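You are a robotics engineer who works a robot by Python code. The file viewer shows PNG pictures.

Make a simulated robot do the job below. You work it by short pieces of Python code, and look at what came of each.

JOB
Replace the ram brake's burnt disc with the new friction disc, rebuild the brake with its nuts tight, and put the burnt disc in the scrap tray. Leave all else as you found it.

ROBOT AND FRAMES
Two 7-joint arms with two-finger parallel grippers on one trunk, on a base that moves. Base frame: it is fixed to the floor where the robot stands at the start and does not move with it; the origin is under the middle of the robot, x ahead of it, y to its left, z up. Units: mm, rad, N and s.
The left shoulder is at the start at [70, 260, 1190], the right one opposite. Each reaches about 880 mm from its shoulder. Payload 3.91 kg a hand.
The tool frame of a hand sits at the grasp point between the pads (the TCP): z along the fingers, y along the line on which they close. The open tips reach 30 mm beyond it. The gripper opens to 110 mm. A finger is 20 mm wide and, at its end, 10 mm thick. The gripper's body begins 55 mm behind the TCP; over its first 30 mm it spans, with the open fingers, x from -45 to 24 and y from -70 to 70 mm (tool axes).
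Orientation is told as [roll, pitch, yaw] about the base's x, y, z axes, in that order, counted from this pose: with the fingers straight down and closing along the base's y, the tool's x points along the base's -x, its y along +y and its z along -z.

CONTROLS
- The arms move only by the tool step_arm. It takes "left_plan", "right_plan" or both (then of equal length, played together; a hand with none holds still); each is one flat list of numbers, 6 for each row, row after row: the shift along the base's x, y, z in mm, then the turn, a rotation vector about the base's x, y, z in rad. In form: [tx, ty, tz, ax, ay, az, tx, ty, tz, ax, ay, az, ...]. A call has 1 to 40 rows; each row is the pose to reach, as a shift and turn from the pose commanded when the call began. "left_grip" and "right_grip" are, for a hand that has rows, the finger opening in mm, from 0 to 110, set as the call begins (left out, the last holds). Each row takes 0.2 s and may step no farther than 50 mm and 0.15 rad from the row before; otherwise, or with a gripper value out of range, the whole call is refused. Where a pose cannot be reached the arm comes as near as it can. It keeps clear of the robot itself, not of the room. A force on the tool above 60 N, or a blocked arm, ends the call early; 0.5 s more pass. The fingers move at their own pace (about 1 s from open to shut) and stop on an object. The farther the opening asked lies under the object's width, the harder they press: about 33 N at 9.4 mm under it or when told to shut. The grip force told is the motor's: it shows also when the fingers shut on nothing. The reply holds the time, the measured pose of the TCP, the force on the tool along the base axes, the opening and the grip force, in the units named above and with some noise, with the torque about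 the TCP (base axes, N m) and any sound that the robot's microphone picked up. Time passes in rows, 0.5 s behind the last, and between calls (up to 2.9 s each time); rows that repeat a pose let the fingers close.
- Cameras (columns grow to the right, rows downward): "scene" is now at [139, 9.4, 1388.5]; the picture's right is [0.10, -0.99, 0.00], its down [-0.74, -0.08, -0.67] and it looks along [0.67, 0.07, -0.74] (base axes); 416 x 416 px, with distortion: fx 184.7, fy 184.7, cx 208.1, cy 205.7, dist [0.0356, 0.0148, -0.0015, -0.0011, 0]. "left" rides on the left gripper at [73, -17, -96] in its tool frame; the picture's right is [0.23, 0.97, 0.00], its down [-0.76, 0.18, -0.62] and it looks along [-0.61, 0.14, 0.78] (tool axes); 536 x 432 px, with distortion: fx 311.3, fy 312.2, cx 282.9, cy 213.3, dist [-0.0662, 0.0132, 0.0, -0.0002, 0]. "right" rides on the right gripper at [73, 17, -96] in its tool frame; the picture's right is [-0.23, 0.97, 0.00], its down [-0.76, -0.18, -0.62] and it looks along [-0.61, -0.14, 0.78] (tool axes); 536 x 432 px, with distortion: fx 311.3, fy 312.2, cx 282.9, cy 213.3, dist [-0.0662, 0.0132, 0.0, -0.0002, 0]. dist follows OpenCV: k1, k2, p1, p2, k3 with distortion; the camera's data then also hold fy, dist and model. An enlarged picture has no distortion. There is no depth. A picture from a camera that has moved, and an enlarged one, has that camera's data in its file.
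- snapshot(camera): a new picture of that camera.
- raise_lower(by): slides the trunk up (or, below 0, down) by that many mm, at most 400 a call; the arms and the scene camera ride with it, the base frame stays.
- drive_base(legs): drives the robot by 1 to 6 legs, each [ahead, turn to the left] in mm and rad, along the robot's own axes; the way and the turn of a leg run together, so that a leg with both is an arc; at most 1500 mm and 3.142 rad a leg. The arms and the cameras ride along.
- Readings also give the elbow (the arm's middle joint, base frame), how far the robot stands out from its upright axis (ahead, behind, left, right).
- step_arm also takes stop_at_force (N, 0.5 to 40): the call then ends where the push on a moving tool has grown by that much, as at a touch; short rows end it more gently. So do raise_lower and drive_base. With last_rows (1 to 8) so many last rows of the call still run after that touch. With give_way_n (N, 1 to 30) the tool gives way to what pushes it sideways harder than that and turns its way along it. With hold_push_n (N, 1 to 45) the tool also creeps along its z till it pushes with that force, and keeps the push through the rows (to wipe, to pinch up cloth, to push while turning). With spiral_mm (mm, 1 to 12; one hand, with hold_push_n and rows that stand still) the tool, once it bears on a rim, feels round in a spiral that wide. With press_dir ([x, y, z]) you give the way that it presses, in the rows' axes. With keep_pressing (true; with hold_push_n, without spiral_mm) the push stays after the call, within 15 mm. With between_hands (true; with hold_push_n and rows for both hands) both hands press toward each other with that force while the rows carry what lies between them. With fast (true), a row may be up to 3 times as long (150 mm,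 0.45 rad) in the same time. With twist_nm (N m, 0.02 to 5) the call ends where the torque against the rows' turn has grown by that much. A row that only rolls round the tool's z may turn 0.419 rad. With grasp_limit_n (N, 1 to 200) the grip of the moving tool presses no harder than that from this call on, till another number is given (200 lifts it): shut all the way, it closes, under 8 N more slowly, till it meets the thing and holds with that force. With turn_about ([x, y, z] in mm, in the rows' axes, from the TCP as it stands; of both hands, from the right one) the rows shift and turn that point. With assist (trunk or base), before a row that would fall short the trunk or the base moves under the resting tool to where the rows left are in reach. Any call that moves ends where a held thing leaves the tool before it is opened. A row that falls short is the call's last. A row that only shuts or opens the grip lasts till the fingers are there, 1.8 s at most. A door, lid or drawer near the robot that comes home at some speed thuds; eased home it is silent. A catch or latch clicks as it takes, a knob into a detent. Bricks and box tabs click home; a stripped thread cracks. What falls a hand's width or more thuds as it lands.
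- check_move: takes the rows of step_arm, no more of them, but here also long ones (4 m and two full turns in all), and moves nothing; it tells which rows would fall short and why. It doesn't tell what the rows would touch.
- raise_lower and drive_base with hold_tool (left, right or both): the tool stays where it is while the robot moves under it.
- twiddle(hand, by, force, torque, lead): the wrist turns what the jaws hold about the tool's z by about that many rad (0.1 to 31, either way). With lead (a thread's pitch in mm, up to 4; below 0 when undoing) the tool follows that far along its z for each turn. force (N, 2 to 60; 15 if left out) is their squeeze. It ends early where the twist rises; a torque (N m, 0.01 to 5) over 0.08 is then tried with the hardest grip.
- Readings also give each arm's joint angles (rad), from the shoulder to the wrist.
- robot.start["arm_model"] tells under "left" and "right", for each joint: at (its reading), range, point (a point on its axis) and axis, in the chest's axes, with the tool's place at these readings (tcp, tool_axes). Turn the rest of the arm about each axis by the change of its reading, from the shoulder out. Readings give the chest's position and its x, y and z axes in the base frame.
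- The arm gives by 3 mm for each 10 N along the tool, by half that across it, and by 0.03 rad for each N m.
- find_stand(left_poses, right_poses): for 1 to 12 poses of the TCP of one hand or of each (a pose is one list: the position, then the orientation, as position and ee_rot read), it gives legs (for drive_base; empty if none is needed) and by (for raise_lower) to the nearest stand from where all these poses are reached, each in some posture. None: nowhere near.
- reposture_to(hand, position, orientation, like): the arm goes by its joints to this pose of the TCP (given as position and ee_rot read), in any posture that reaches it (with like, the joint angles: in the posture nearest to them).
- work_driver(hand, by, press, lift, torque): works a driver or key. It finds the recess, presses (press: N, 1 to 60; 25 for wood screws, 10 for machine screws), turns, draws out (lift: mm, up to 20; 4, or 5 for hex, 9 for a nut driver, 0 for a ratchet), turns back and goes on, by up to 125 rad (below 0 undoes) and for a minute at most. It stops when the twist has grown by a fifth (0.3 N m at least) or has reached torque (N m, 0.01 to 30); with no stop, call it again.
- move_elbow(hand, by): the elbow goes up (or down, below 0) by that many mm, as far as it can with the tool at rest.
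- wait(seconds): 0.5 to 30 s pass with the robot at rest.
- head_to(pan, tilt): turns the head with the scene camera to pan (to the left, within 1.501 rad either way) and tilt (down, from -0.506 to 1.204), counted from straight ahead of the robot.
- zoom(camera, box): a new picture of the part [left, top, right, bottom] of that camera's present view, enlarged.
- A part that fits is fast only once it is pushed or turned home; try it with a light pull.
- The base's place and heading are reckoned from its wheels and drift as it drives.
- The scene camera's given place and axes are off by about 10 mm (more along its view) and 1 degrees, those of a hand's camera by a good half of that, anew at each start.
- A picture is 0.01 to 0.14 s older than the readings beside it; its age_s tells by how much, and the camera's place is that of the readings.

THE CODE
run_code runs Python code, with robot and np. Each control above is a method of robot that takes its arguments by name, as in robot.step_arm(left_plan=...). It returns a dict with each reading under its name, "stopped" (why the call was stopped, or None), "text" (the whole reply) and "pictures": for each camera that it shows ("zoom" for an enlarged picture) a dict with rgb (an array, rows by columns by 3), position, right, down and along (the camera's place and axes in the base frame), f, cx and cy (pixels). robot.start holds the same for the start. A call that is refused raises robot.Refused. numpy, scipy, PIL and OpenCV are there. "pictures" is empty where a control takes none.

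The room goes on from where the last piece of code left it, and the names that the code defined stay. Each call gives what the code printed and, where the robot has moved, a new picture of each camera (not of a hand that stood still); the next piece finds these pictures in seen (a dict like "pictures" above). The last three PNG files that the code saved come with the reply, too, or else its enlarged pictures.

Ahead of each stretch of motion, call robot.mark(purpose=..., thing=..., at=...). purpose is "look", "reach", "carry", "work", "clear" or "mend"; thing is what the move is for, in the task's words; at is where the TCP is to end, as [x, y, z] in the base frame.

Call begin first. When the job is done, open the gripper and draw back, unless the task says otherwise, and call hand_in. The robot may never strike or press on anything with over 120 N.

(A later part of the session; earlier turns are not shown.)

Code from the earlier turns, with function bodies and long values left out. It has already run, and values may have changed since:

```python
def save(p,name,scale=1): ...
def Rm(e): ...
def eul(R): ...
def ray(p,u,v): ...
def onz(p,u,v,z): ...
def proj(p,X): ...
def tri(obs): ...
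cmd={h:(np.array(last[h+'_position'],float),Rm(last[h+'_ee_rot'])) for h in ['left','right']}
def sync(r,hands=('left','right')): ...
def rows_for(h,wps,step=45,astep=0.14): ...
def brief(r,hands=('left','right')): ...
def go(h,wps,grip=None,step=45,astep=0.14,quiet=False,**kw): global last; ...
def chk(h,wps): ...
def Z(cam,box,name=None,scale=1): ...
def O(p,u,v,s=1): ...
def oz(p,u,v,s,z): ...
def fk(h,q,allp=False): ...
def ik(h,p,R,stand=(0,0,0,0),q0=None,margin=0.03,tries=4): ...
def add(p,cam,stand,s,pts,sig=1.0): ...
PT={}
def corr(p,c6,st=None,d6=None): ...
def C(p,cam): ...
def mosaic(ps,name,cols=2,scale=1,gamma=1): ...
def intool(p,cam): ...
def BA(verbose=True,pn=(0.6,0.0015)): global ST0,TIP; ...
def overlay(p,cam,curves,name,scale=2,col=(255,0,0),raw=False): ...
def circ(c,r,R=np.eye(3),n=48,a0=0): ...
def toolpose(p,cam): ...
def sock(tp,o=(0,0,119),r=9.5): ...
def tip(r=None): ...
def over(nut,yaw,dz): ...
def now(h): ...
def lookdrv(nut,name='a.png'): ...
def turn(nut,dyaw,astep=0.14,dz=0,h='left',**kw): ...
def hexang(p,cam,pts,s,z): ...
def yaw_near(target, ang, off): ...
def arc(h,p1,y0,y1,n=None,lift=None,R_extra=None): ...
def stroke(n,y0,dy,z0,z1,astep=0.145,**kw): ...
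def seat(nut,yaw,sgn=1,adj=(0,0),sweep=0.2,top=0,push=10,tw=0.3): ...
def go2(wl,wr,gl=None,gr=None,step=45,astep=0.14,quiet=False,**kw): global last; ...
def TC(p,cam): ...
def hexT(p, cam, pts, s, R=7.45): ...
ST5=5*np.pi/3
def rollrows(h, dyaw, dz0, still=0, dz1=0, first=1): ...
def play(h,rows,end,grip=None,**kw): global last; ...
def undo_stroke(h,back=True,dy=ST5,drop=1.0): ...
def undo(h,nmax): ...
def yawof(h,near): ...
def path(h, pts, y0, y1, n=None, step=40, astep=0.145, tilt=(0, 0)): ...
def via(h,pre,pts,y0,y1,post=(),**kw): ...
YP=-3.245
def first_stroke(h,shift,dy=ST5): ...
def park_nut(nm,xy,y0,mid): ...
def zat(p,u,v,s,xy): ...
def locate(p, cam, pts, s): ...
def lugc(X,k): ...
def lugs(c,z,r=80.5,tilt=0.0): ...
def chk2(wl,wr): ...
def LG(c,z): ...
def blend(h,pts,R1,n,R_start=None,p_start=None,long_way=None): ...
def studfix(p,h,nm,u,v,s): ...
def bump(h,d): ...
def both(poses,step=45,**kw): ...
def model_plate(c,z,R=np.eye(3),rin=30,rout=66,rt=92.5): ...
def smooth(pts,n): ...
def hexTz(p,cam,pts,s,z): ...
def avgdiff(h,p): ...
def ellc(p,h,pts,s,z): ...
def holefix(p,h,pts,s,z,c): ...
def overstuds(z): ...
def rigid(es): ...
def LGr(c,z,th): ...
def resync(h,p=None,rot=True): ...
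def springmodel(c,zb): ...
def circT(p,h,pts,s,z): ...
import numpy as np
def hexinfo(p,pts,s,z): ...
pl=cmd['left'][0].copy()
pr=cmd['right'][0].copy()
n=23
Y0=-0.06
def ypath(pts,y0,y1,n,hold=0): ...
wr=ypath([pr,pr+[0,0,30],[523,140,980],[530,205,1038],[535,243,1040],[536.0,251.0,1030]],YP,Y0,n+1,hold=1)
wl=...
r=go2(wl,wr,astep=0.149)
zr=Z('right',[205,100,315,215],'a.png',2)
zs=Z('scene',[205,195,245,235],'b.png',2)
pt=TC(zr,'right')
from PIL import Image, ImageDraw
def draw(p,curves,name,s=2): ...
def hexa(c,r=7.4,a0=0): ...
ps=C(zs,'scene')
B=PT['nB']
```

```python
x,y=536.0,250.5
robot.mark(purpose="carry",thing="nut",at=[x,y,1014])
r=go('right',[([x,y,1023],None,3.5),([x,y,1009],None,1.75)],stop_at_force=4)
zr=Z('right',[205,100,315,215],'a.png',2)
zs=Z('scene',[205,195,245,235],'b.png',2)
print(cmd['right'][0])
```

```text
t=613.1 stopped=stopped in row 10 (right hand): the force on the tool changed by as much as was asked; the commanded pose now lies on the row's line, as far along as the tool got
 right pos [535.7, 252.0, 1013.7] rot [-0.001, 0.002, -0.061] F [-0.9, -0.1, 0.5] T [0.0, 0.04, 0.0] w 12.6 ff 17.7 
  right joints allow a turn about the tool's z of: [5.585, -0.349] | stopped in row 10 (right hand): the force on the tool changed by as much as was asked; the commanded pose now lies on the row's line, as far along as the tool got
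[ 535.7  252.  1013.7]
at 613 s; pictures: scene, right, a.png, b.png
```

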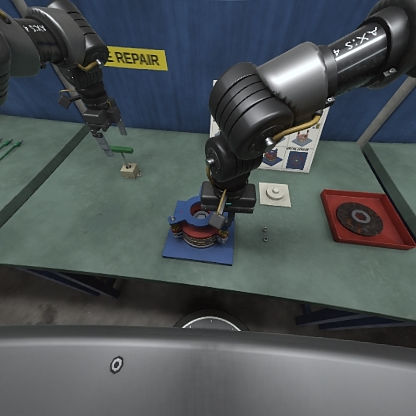

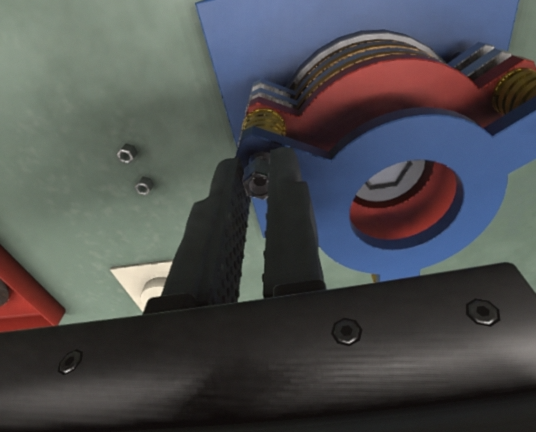

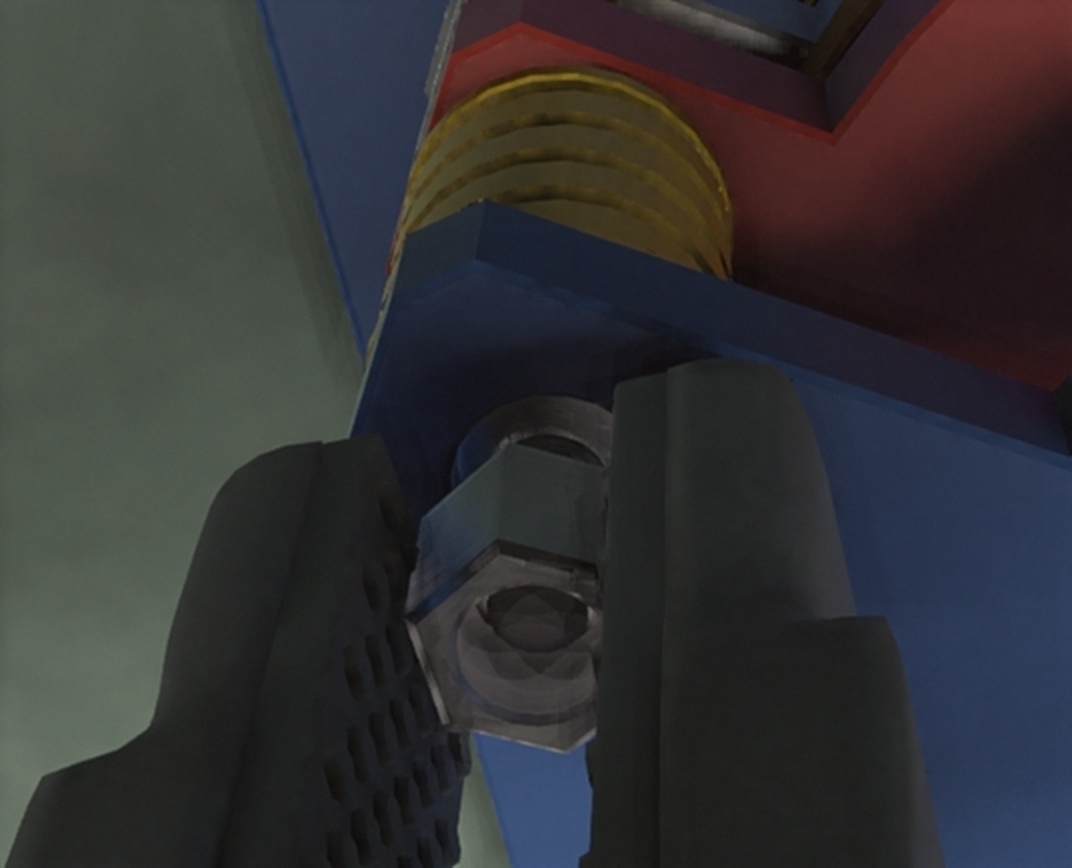

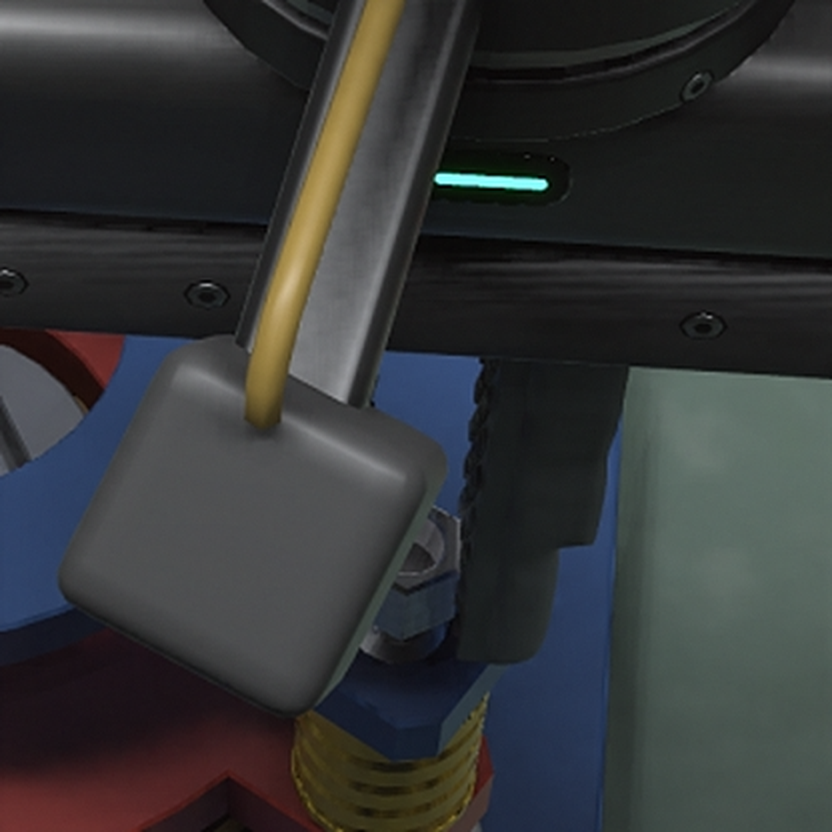

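```python
robot.mark(purpose="work",thing="nut",at=[536,250.5,1012])
rows,end=rollrows('right',-ST5,-0.8,still=0,dz1=0)
print(len(rows),np.round(rows[0],2),np.round(rows[-1],2))
try:
    r=play('right',rows,end,hold_push_n=4,twist_nm=0.25)
    print(r['text'][-900:])
except robot.Refused as e: print('refused',e)
print(cmd['right'][0],eul(cmd['right'][1]))
zr=Z('right',[205,100,315,215],'a.png',2)
zs=Z('scene',[205,195,245,235],'b.png',2)
```

```text
14 [-0.  -0.  -0.8  0.   0.   0. ] [-0.   -0.   -0.8   0.    0.    1.05]
_rot: [0.001, 0.004, -1.674]
left_force: [1.2, 0.0, 0.4]
left_ft_torque: [-0.01, -0.01, -0.04]
left_grip_width: 110.0
left_finger_force: 0.1
left_joint angles: [1.93, 0.291, -2.428, 0.829, -1.229, 0.747, 0.442]
left_elbow: [592.1, 620.5, 1306.2]
right_position: [535.2, 250.8, 1012.6]
right_ee_rot: [-0.002, 0.003, 0.983]
right_force: [0.1, -2.3, 2.4]
right_ft_torque: [-0.03, 0.05, 0.03]
right_grip_width: 12.6
right_finger_force: 18.1
right_joint angles: [1.819, 0.056, -1.548, 2.103, -1.477, 0.232, 2.621]
right_elbow: [591.1, 20.0, 1288.8]
right joints allow a turn about the tool's z of: [0.349, -5.585]
trunk travel left (down, up): [-709.0, 231.0]
robot x, y, heading: [160.4, 284.3, -0.023]
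stands out: [747.0, 284.0, 454.0, 326.0]
chest position: [160.2, 282.2, 1199.5]
chest axes: [[0.9997, -0.0251, 0.0001], [0.0251, 0.9997, 0.0002], [-0.0001, -0.0002, 1.0]]
head pan, tilt: [0.052, 0.949]
[ 535.7  252.  1012.9] [0.   0.   0.99]
at 617 s; pictures: scene, right, a.png, b.png
```

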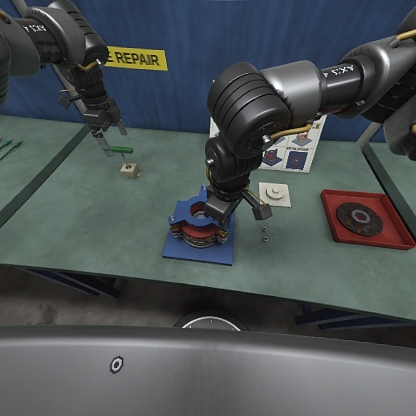

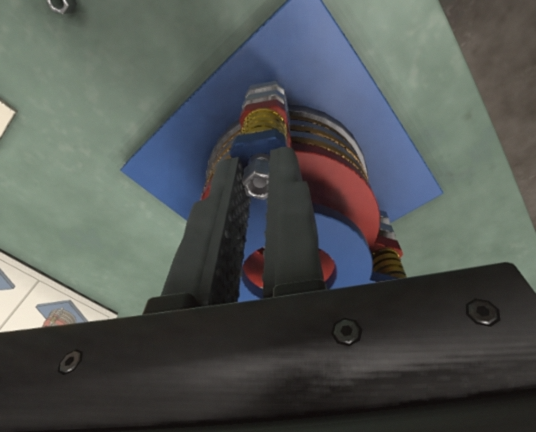

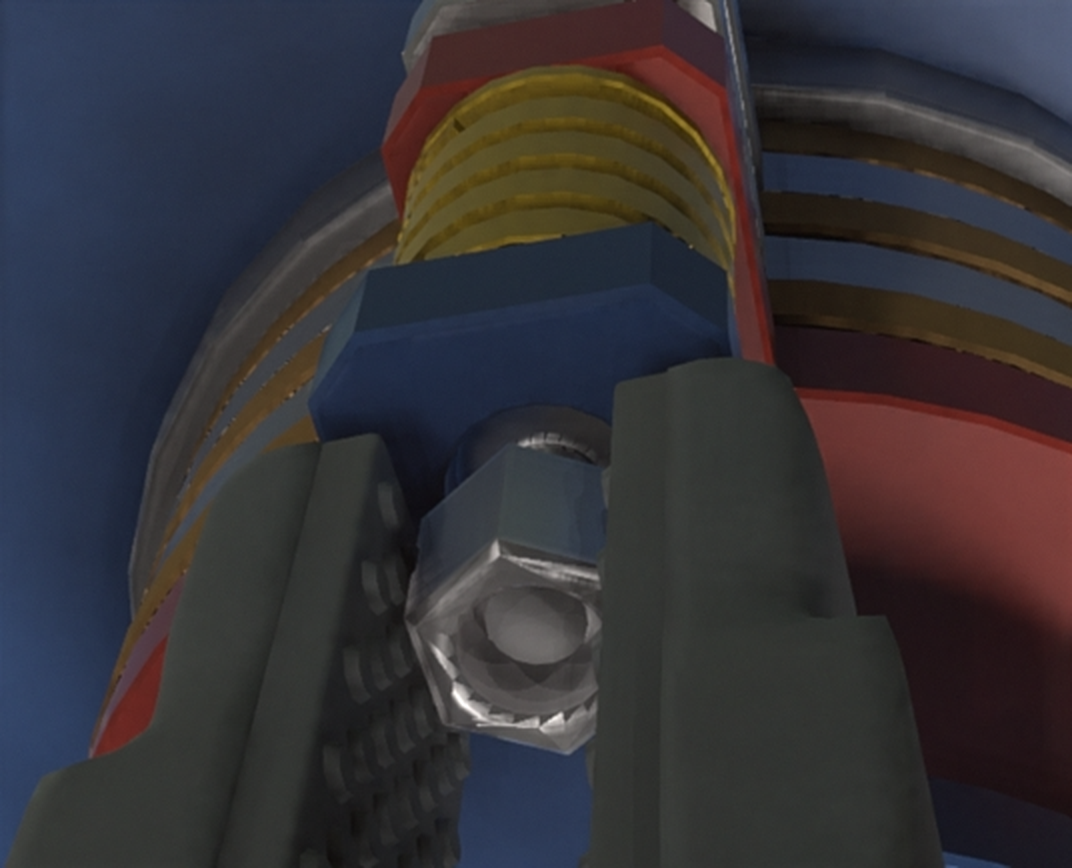

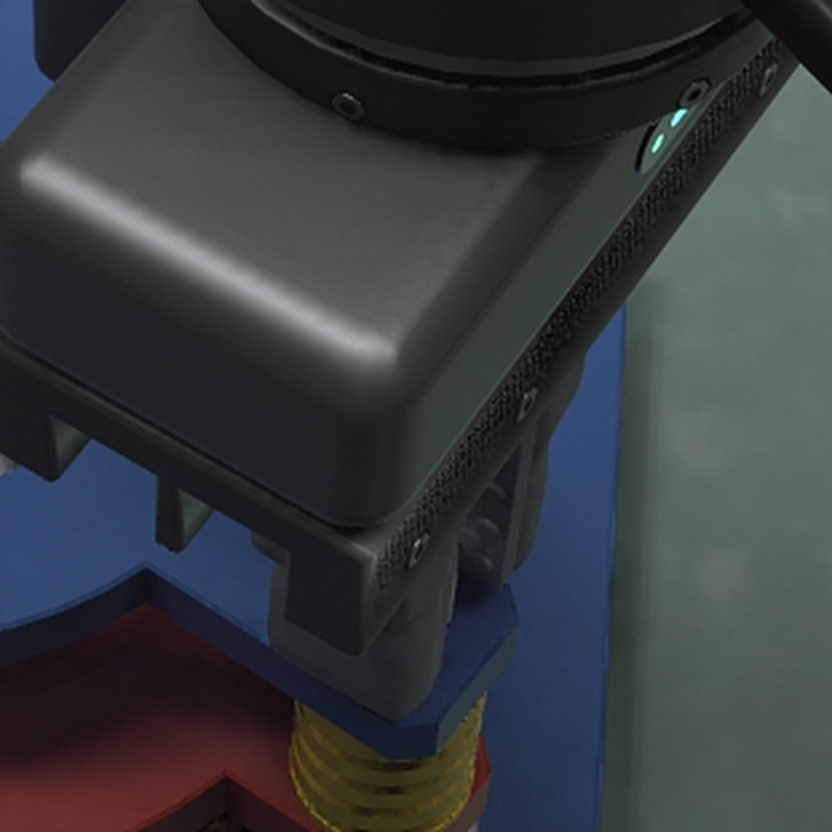

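```python
def rd(r,h='right'):
    return f"t={r['t']:.1f} pos={np.round(r[h+'_position'],1)} yaw={r[h+'_ee_rot'][2]:.3f} F={r[h+'_force']} T={r[h+'_ft_torque']} w={r[h+'_grip_width']} stop={r['stopped']}"
def back(h,dz0=0,dz1=0,dy=ST5):
    rows,end=rollrows(h,dy,dz0,still=1 if dz1 else 0,dz1=dz1)
    return play(h,rows,end,grip=22)
def fwd(h,dz0=0,dy=ST5,tw=0.12,**kw):
    rows,end=rollrows(h,-dy,dz0,still=0,dz1=0)
    return play(h,rows,end,grip=0,twist_nm=tw,**kw)
robot.mark(purpose="work",thing="nut",at=[536,250.5,1008])
r=back('right'); print('back',rd(r))
r=fwd('right',grasp_limit_n=25); print('fwd ',rd(r))
zr=Z('right',[205,100,315,215],'a.png',2)
```

```text
back t=620.6 pos=[ 536.5  251.8 1010.1] yaw=-0.051 F=[0.6, 0.2, -0.1] T=[0.02, 0.03, 0.05] w=22.4 stop=None
fwd  t=625.1 pos=[ 536.   251.2 1009.8] yaw=0.991 F=[-0.8, 0.2, -2.8] T=[-0.01, 0.03, 0.01] w=12.1 stop=None
at 625 s; pictures: scene, a.png
```

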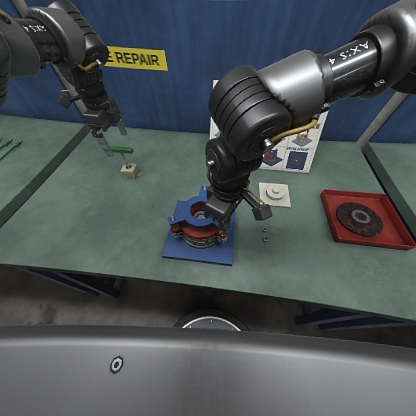

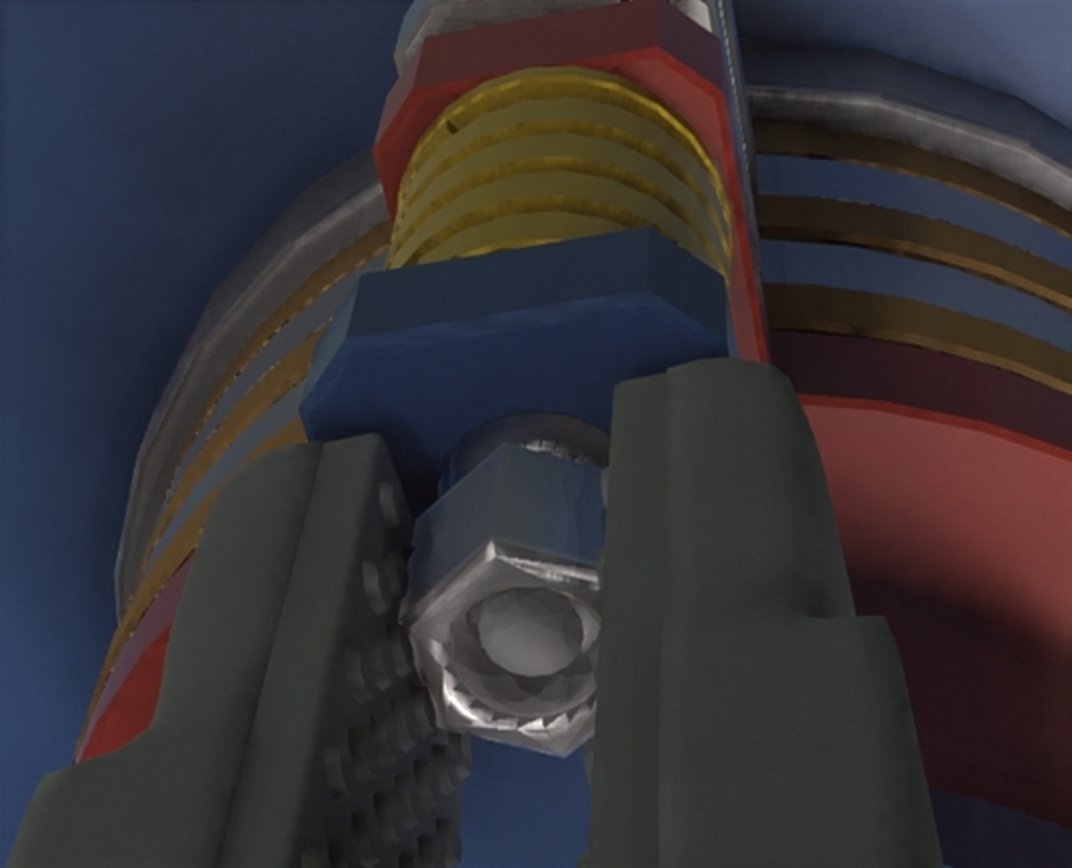

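```python
zacc=0
for k in range(3):
    r=back('right',dz1=-1.1); print('back',rd(r))
    r=fwd('right'); print('fwd ',rd(r))
    if r['stopped'] or abs(r['right_force'][2])>10: break
zr=Z('right',[205,100,315,215],'a.png',2)
zs=Z('scene',[205,195,245,235],'b.png',2)
```

```text
back t=628.9 pos=[ 536.5  251.6 1010.3] yaw=-0.055 F=[0.1, -0.3, -0.5] T=[-0.01, -0.02, 0.0] w=22.4 stop=None
fwd  t=633.0 pos=[ 536.6  251.  1009.6] yaw=0.982 F=[-2.3, -3.4, 0.3] T=[-0.06, -0.02, 0.02] w=12.4 stop=None
back t=637.1 pos=[ 536.5  251.5 1009.4] yaw=-0.059 F=[0.4, -0.6, -0.3] T=[0.01, -0.03, -0.02] w=22.0 stop=None
fwd  t=641.5 pos=[ 536.5  251.8 1007.6] yaw=0.988 F=[-1.8, -0.8, -1.7] T=[0.05, -0.02, -0.05] w=12.1 stop=None
back t=645.3 pos=[ 535.8  252.6 1008.2] yaw=-0.058 F=[0.4, 0.1, -0.3] T=[0.01, 0.0, 0.02] w=22.3 stop=None
fwd  t=649.1 pos=[ 535.9  250.1 1007.1] yaw=0.995 F=[-0.9, -2.8, 0.1] T=[0.0, 0.0, -0.02] w=12.5 stop=None
at 649 s; pictures: scene, right, a.png, b.png
```

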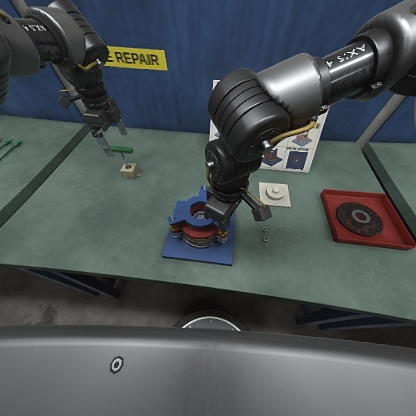

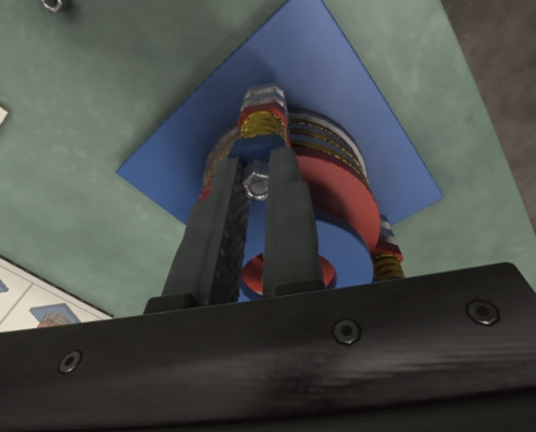

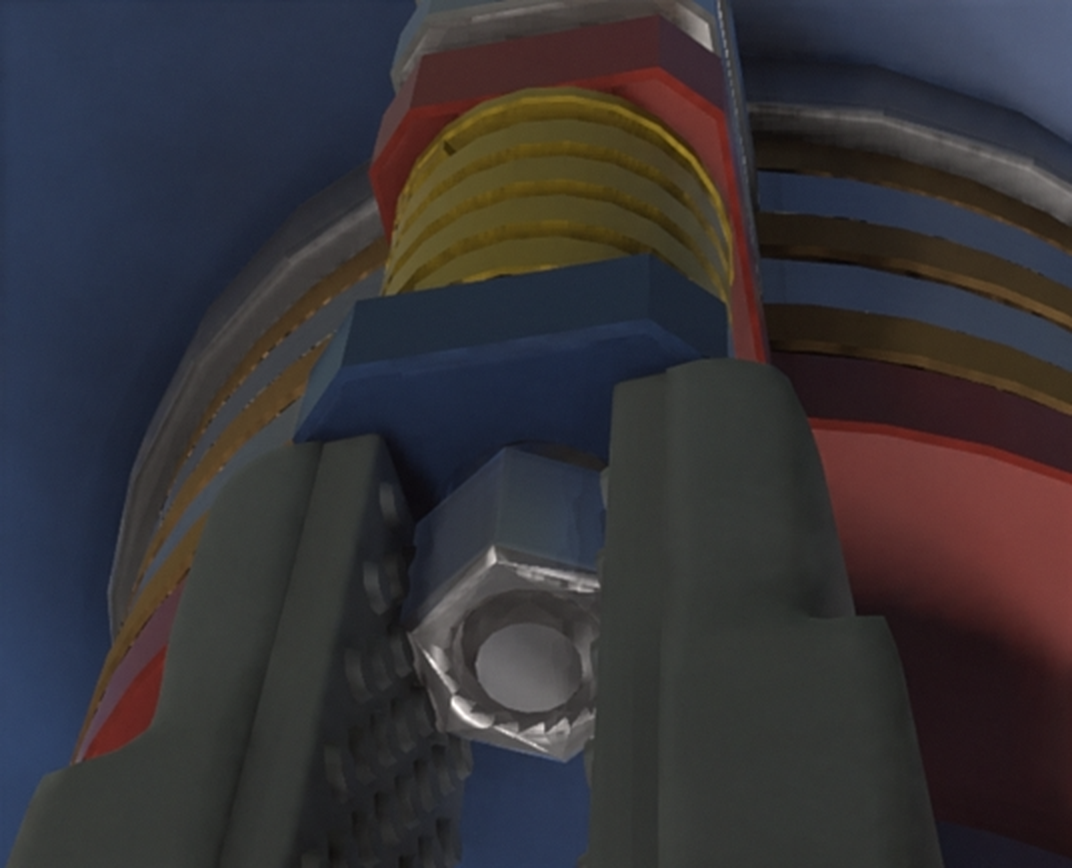

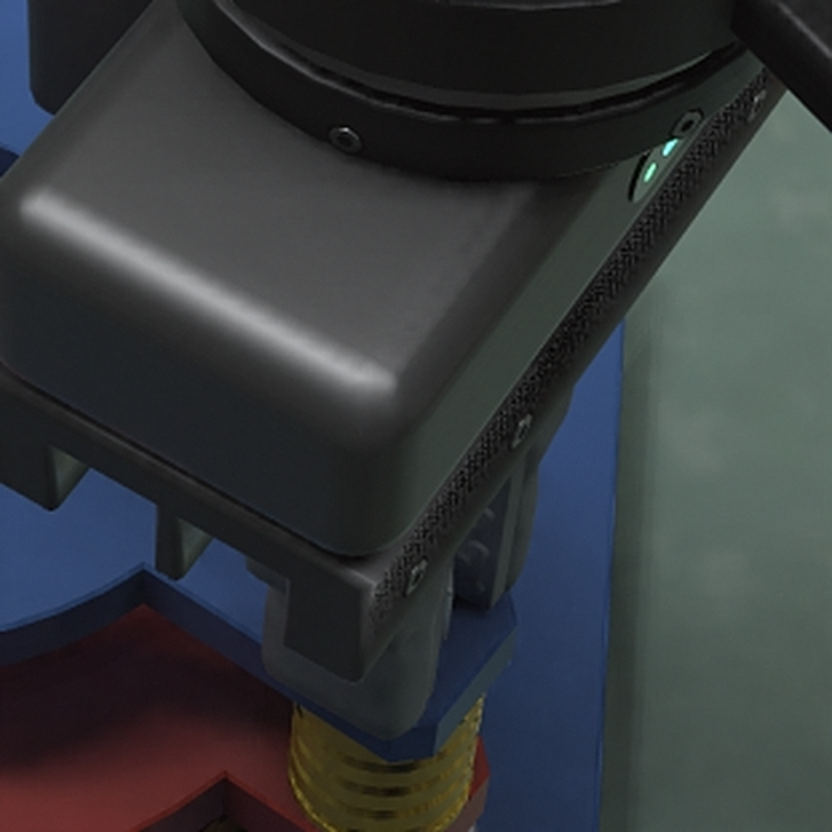

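```python
for k in range(2):
    r=back('right',dz1=-0.5 if k==0 else 0); print('back',rd(r))
    r=fwd('right'); print('fwd ',rd(r))
    if r['stopped'] or abs(r['right_force'][2])>10: break
zr=Z('right',[205,100,315,215],'a.png',2)
zs=Z('scene',[205,195,245,235],'b.png',2)
print(r['text'][:300])
```

```text
back t=653.5 pos=[ 535.3  252.3 1007.3] yaw=-0.059 F=[0.3, -0.5, -0.1] T=[-0.03, 0.0, -0.02] w=22.2 stop=None
fwd  t=657.6 pos=[ 536.1  251.6 1005.8] yaw=1.246 F=[1.7, 2.6, -0.8] T=[0.03, 0.01, 0.18] w=12.1 stop=stopped in row 14 (right hand): the torque grew by the amount asked; the commanded pose is now the measured one
t: 657.6
left_position: [846.5, 620.1, 1024.4]
left_ee_rot: [0.001, 0.002, -1.674]
left_force: [0.1, 0.1, 0.4]
left_ft_torque: [0.03, -0.01, 0.0]
left_grip_width: 110.0
left_finger_force: 0.0
left_joint angles: [1.929, 0.293, -2.426, 0.831, -1.227, 0.744, 0.443]
left_elbow: [592.1, 620.8, 1306.9]
ri
at 658 s; pictures: scene, right, a.png, b.png
```

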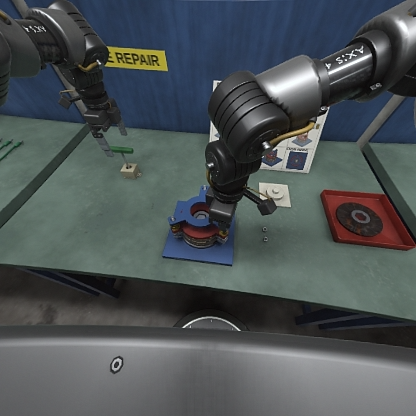

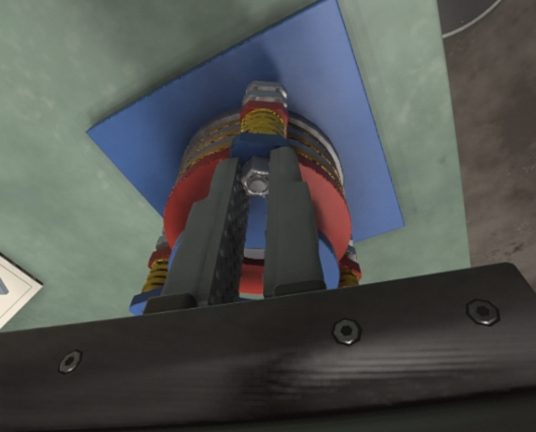

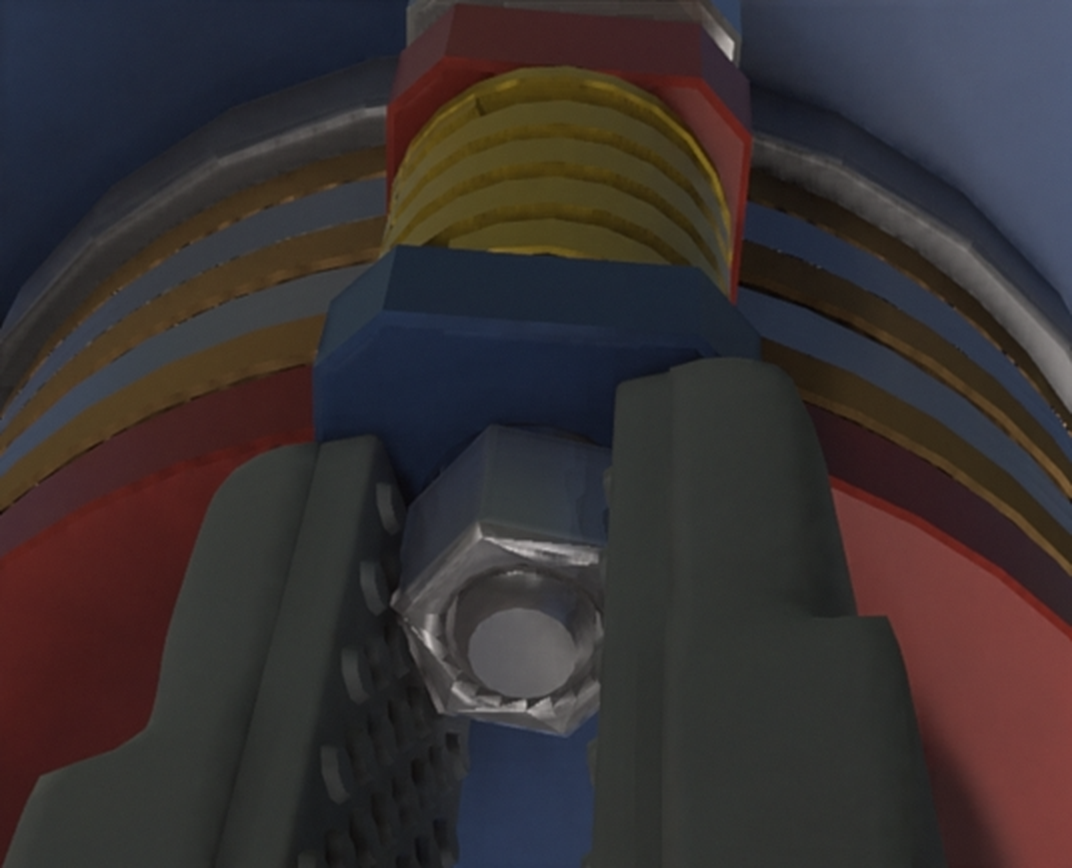

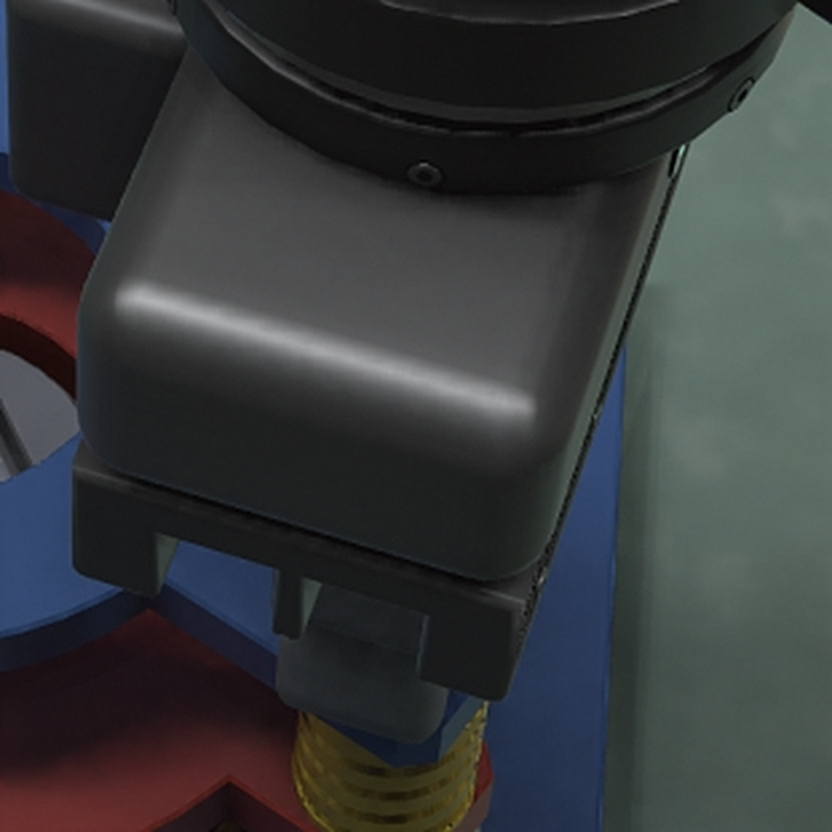

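```python
def avgpose(cam,n=6):
    P=[];Rs=[]
    for i in range(n):
        s=robot.snapshot(camera=cam)
        P.append(s[cam+'_position']); Rs.append(s[cam+'_ee_rot'])
    return np.mean(P,0),np.mean(Rs,0)
try:
    p,e=avgpose('right'); print(p,e)
except Exception as ex:
    print('err',ex)
resync('right')
print(cmd['right'][0],eul(cmd['right'][1]))
NUTYAW={'nB':1.246}
```

```text
err 'right_position'
[ 536.29  251.79 1005.67] [ 0.   -0.    1.25]
at 658 s; pictures: none, as the robot has not moved
```

```python
def avgpos(cam,n=6):
    P=[]
    for i in range(n):
        z=robot.zoom(camera=cam,box=[100,100,200,200])['pictures']['zoom']
        P.append(toolpose(z,cam)[0])
    return np.mean(P,0),np.std(P,0)
def yawnow(h,lo=-5.7):
    y=eul(cmd[h][1])[2]
    while y>lo+2*np.pi: y-=2*np.pi
    while y<lo: y+=2*np.pi
    return y
pr=cmd['right'][0].copy(); y0=yawnow('right'); print(y0)
N2=np.array([554.4,111.3])
robot.mark(purpose="clear",thing="nut",at=list(pr+[0,0,25]))
r=robot.step_arm(right_plan=[0]*6,right_grip=26)
robot.mark(purpose="reach",thing="nut",at=[N2[0],N2[1],882.5])
n=16
wr=ypath([pr,pr+[0,0,14],pr+[1,-6,28],[542,200,1030],[551,128,975],[N2[0]+0.5,N2[1]+0.8,925],[N2[0]+0.5,N2[1]+0.8,897]],y0,YP,n,hold=0)
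# finish the turn before the fingers get near the nuts
wr=[(p,Rm([0,0,y0+(YP-y0)*min(1,(i+1)/13)])) for i,(p,_) in enumerate(wr)]
wr+=[(np.array([N2[0]+0.5,N2[1]+0.8,889]),Rm([0,0,YP])),(np.array([N2[0]+0.5,N2[1]+0.8,884.5]),Rm([0,0,YP]))]
print(np.round([w[0] for w in wr]))
r=go('right',wr,astep=0.149)
zr=Z('right',[205,125,315,215],'a.png',2)
```

```text
-5.037371630477163
[[ 536.  252. 1013.]
 [ 536.  251. 1024.]
 [ 537.  245. 1034.]
 [ 539.  231. 1033.]
 [ 541.  211. 1031.]
 [ 543.  193. 1028.]
 [ 545.  175. 1020.]
 [ 547.  156. 1008.]
 [ 549.  141.  993.]
 [ 551.  129.  977.]
 [ 553.  121.  961.]
 [ 554.  115.  944.]
 [ 555.  112.  928.]
 [ 555.  112.  915.]
 [ 555.  112.  904.]
 [ 555.  112.  897.]
 [ 555.  112.  889.]
 [ 555.  112.  884.]]
t=662.3 stopped=None
 right pos [554.8, 112.0, 885.6] rot [-0.001, -0.001, 3.041] F [0.5, -0.4, -0.1] T [-0.05, 0.02, 0.0] w 25.6 ff 0.0 
  right joints allow a turn about the tool's z of: [2.618, -3.316]
at 662 s; pictures: scene, right, a.png
```

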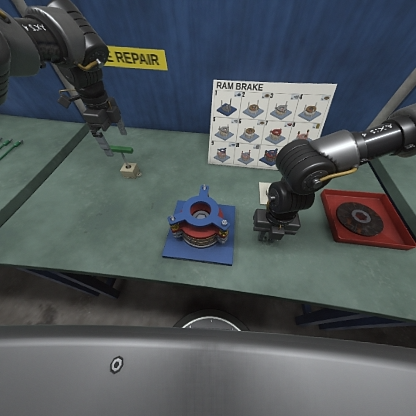

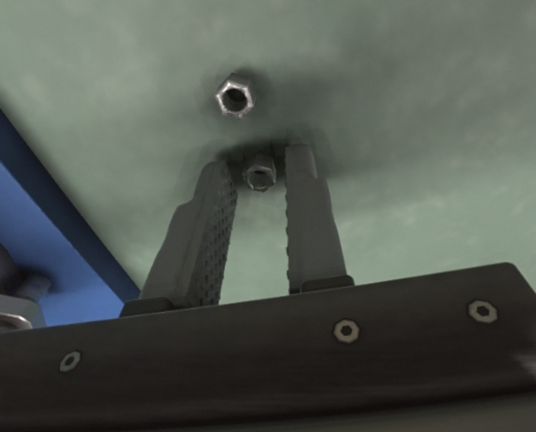

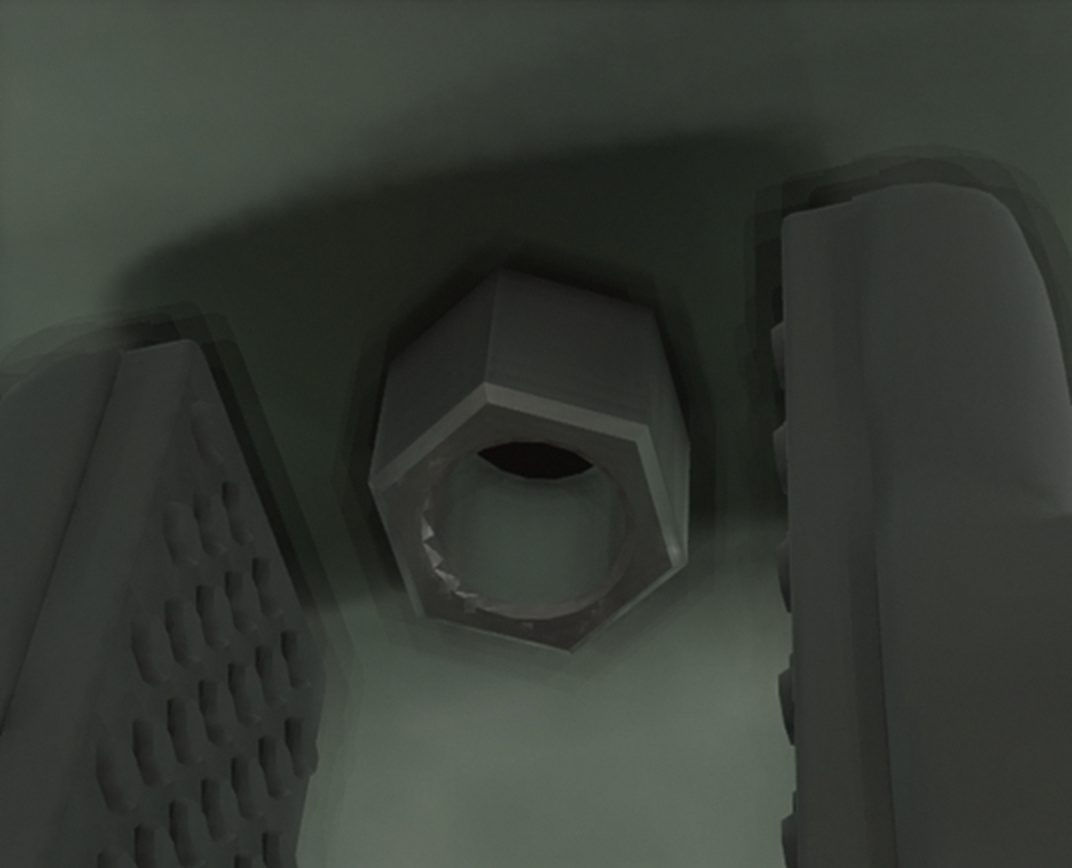

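```python
pt=TC(zr,'right')
top=[(486,383),(648,426),(687,563),(572,653),(416,614),(369,483)]
for z in (22,23,24,25):
    print(z,hexinfo(pt,top,2,z))
for z in (33,34,35,36):
    print(z,oz(pt,500,268,2,z),oz(pt,653,308,2,z))
print(avgpos('right'))
zr3=Z('right',[195,55,275,135],'a.png',2)
```

```text
22 (array([ 1.9,  0.3, 22. ]), np.float64(-0.003), array([7.2, 7.2, 7.2, 7.2, 7.2, 7.2]))
23 (array([ 1.3,  0.1, 23. ]), np.float64(-0.003), array([7.2, 7.3, 7.3, 7.2, 7.3, 7.3]))
24 (array([ 0.7, -0.1, 24. ]), np.float64(-0.003), array([7.3, 7.4, 7.4, 7.3, 7.4, 7.4]))
25 (array([ 0.1, -0.3, 25. ]), np.float64(-0.003), array([7.4, 7.4, 7.4, 7.4, 7.4, 7.4]))
33 [ 8.77  0.18 33.  ] [ 5.26  6.5  33.  ]
34 [ 8.28 -0.02 34.  ] [ 4.74  6.35 34.  ]
35 [ 7.79 -0.23 35.  ] [ 4.23  6.21 35.  ]
36 [ 7.3  -0.43 36.  ] [ 3.71  6.06 36.  ]
(array([554.18, 110.33, 885.82]), array([0., 0., 0.]))
at 662 s; pictures: a.png
```

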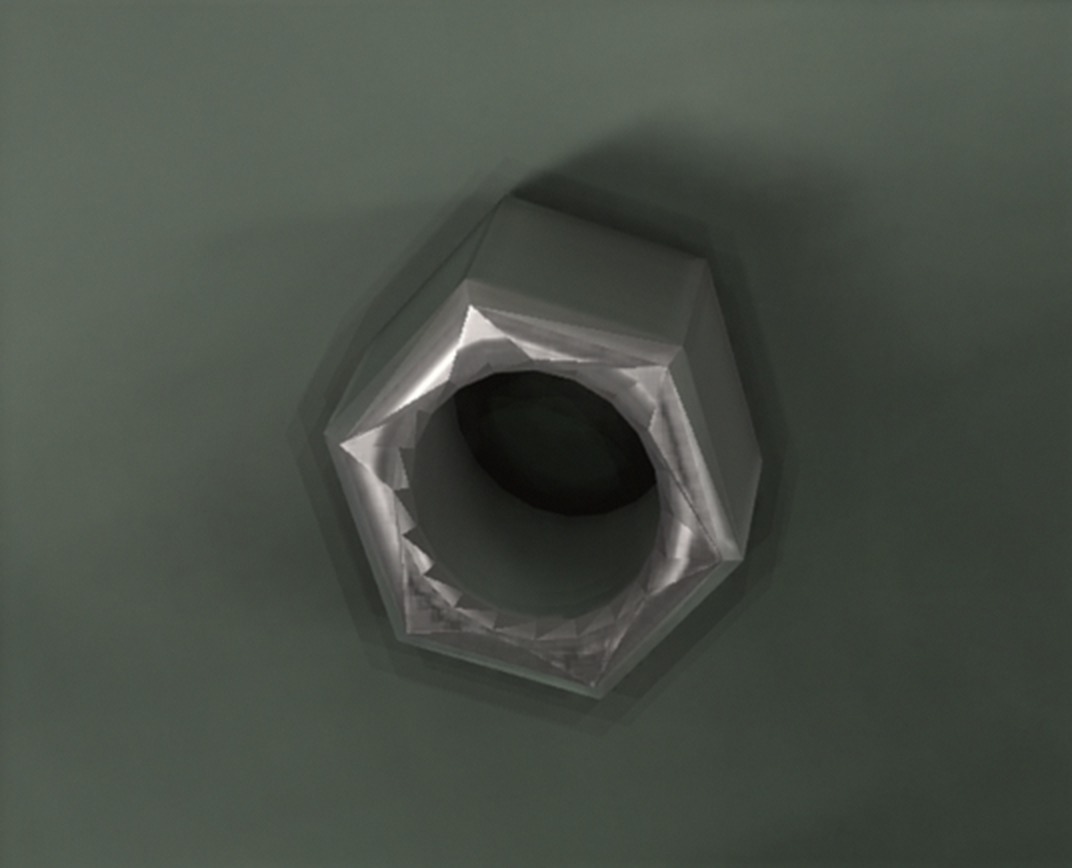

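```python
pt3=TC(zr3,'right')
i3=hexinfo(pt3,[(468,280),(682,347),(742,559),(600,698),(400,639),(324,433)],2,24.7); print(i3)
Rr=cmd['right'][1]; pr=cmd['right'][0].copy()
N3cmd=pr+Rr@np.array([i3[0][0],i3[0][1],0]); print('N3 cmd',N3cmd)
tgt=pr+Rr@np.array([0.3,-0.2,3.8])
r=go('right',[(tgt,None)])
r=robot.step_arm(right_plan=[0]*6,right_grip=0,grasp_limit_n=22); print(rd(r))
A=PT['nA']
pr=cmd['right'][0].copy()
robot.mark(purpose="carry",thing="nut",at=[A[0],A[1],1030])
n=23
wr=ypath([pr,pr+[0,0,30],[553,140,985],[552,215,1042],[551,330,1046],[A[0]+0.3,A[1]-3,1040],[A[0]+0.3,A[1]+0.2,1030]],YP,Y0,n+1,hold=1)
print(np.round([w[0] for w in wr]))
```

```text
(array([35.2, -0.2, 24.7]), np.float64(-0.005), array([7.4, 7.4, 7.4, 7.4, 7.4, 7.4]))
N3 cmd [589.93 108.67 884.5 ]
t=663.0 stopped=None
 right pos [555.3, 111.1, 882.2] rot [-0.001, -0.001, 3.039] F [-0.1, 0.7, 0.3] T [0.01, -0.01, 0.01] w 25.6 ff 0.0 
  right joints allow a turn about the tool's z of: [2.618, -3.316]
t=664.3 pos=[555.  110.9 882.4] yaw=3.039 F=[0.4, -0.3, 0.4] T=[-0.03, 0.0, 0.03] w=12.3 stop=None
[[ 555.  112.  888.]
 [ 555.  112.  897.]
 [ 555.  112.  908.]
 [ 555.  113.  922.]
 [ 555.  117.  937.]
 [ 554.  123.  953.]
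 [ 553.  131.  970.]
 [ 553.  140.  985.]
 [ 553.  152. 1001.]
 [ 552.  168. 1017.]
 [ 552.  186. 1031.]
 [ 552.  205. 1040.]
 [ 552.  224. 1043.]
 [ 552.  244. 1044.]
 [ 552.  265. 1045.]
 [ 551.  285. 1045.]
 [ 551.  305. 1046.]
 [ 551.  323. 1046.]
 [ 551.  341. 1046.]
 [ 551.  359. 1045.]
 [ 551.  373. 1043.]
 [ 551.  382. 1041.]
 [ 551.  387. 1038.]
 [ 551.  389. 1030.]]
at 664 s; pictures: scene, right
```

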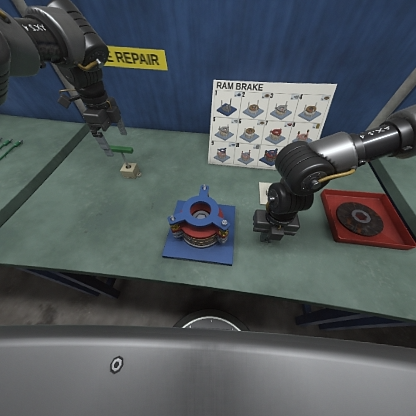

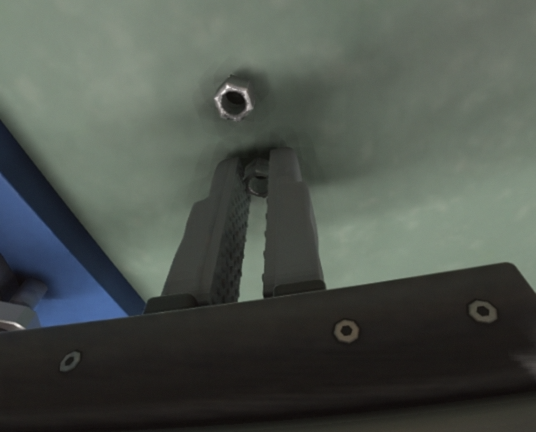

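```python
r=go('right',wr,astep=0.149)
zr=Z('right',[205,100,315,215],'a.png',2)
zs=Z('scene',[155,190,195,230],'b.png',2)
def chk(zr,zs,S,zt):
    pt=TC(zr,'right')
    draw(pt,[(hexa([0,0,20.8]),(255,0,0)),(hexa([0,0,31.5]),(255,0,0)),(circ(np.array([0,0,zt-974.]),4),(0,255,0)),(circ(np.array([0,0,zt-974.]),6.75),(0,255,0)),(circ(np.array([0,0,zt-987.7]),4),(0,255,0))],'a.png')
    ps=C(zs,'scene')
    draw(ps,[(circ(np.array([S[0],S[1],974.]),4),(0,255,0)),(circ(np.array([S[0],S[1],974.]),6.75),(0,255,0)),(circ(np.array([S[0],S[1],987.7]),4),(0,255,0)),(hexa([S[0],S[1],zt-20.8],a0=Y0),(255,0,0)),(hexa([S[0],S[1],zt-31.5],a0=Y0),(255,0,0))],'b.png')
zt=(r['right_position'][2]+toolpose(zr,'right')[0][2])/2; print(zt,toolpose(zr,'right')[0])
chk(zr,zs,A,zt)
```

```text
t=669.5 stopped=None
 right pos [551.5, 388.3, 1030.5] rot [0.0, 0.0, -0.059] F [0.6, -0.4, -0.3] T [-0.01, 0.0, -0.03] w 12.3 ff 17.6 
  right joints allow a turn about the tool's z of: [5.76, -0.349]
1029.8416073118783 [ 550.99  388.36 1029.18]
at 670 s; pictures: scene, right, a.png, b.png
```

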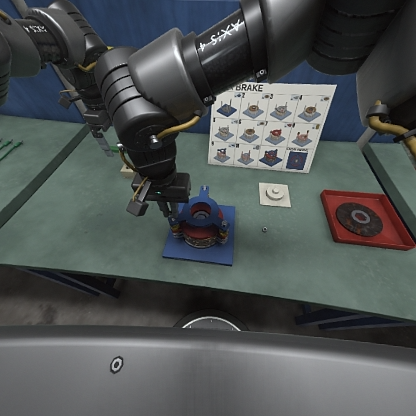

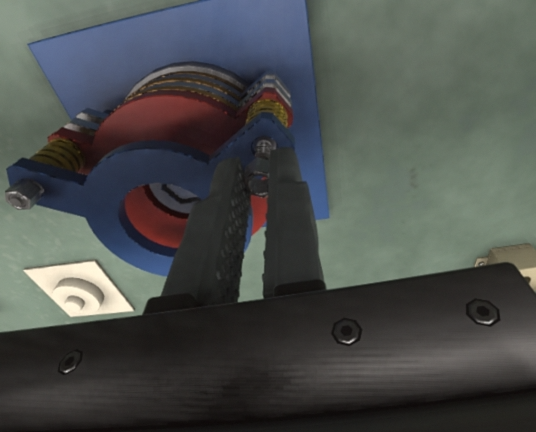

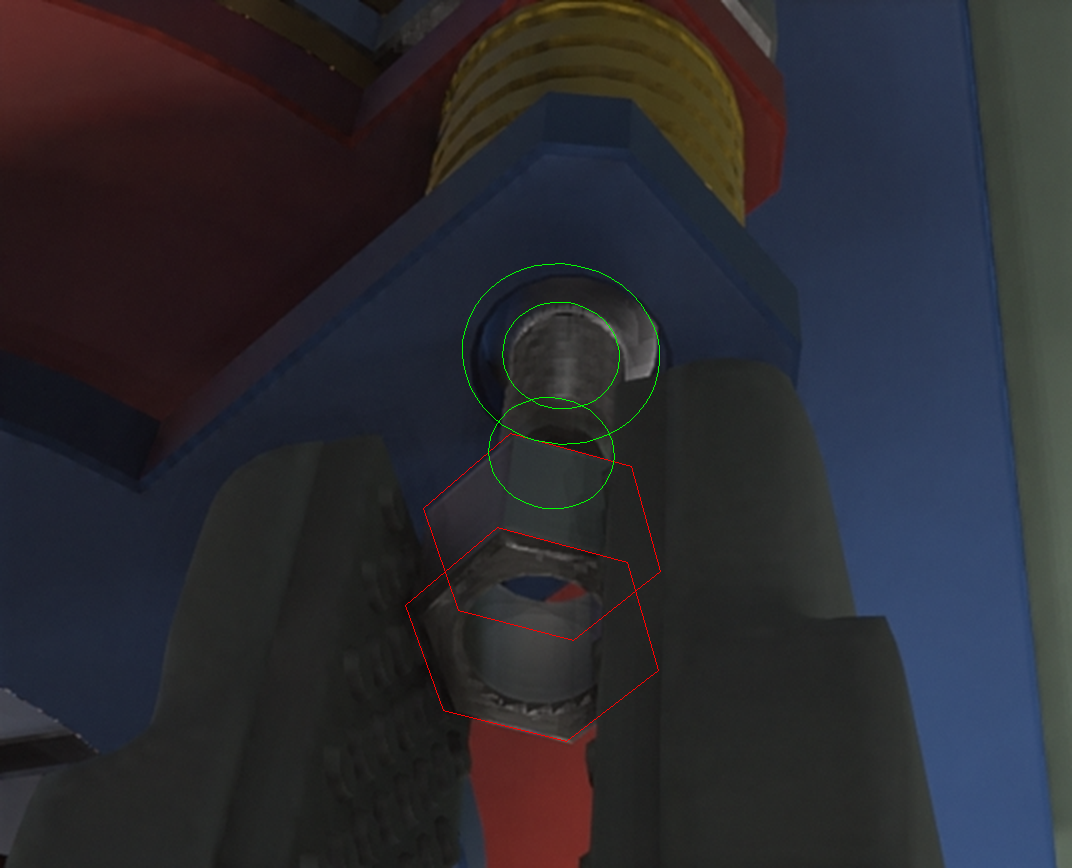

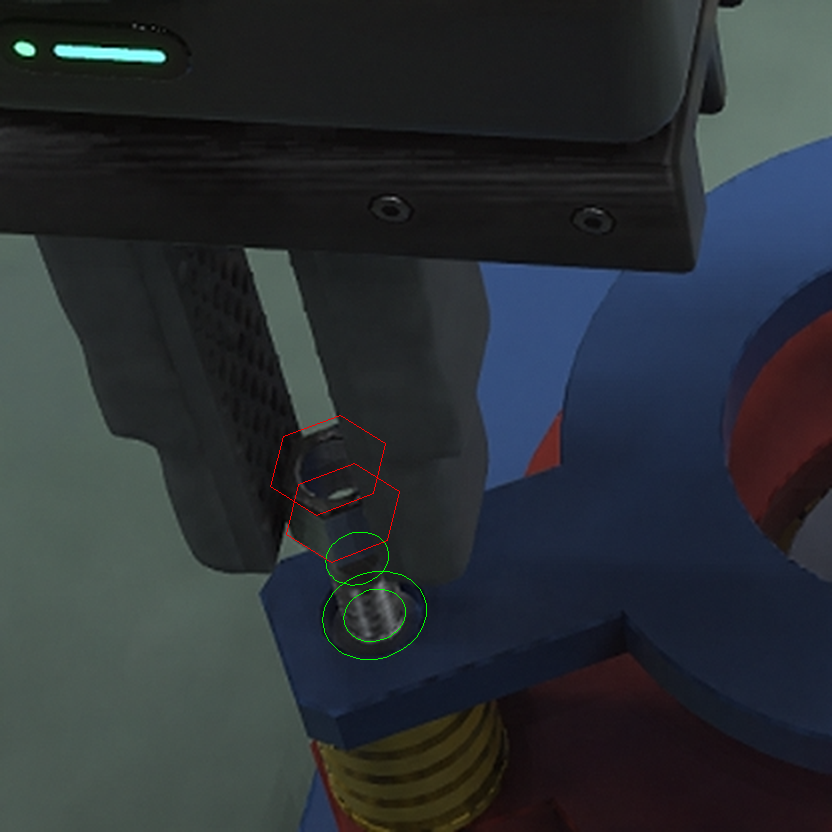

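```python
def start_nut(dx,dy):
    p=cmd['right'][0]; x,y=p[0]+dx,p[1]+dy
    robot.mark(purpose="carry",thing="nut",at=[x,y,1014])
    r=go('right',[([x,y,1022],None,4),([x,y,1008],None,1.75)],stop_at_force=4)
    z=r['right_position'][2]
    if not (r['stopped'] and 1011.5<z<1016): 
        print('unexpected',z); return None
    robot.mark(purpose="work",thing="nut",at=[x,y,1007])
    rows,end=rollrows('right',-ST5,-0.8,still=0,dz1=0)
    r=play('right',rows,end,hold_push_n=4,twist_nm=0.25); print('first',rd(r))
    return r
r=start_nut(0.3,0.5)
zr=Z('right',[205,100,315,215],'a.png',2)
```

```text
t=671.8 stopped=stopped in row 9 (right hand): the force on the tool changed by as much as was asked; the commanded pose now lies on the row's line, as far along as the tool got
 right pos [549.5, 387.7, 1015.4] rot [0.001, 0.001, -0.059] F [-1.0, -1.4, 0.2] T [-0.02, 0.02, -0.03] w 12.3 ff 17.5 
  right joints allow a turn about the tool's z of: [5.76, -0.349] | stopped in row 9 (right hand): the force on the tool changed by as much as was asked; the commanded pose now lies on the row's line, as far along as the tool got
first t=675.3 pos=[ 550.1  387.6 1015.9] yaw=0.986 F=[-0.3, -3.1, 3.1] T=[0.0, 0.0, -0.02] w=12.3 stop=None
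at 675 s; pictures: scene, right, a.png
```

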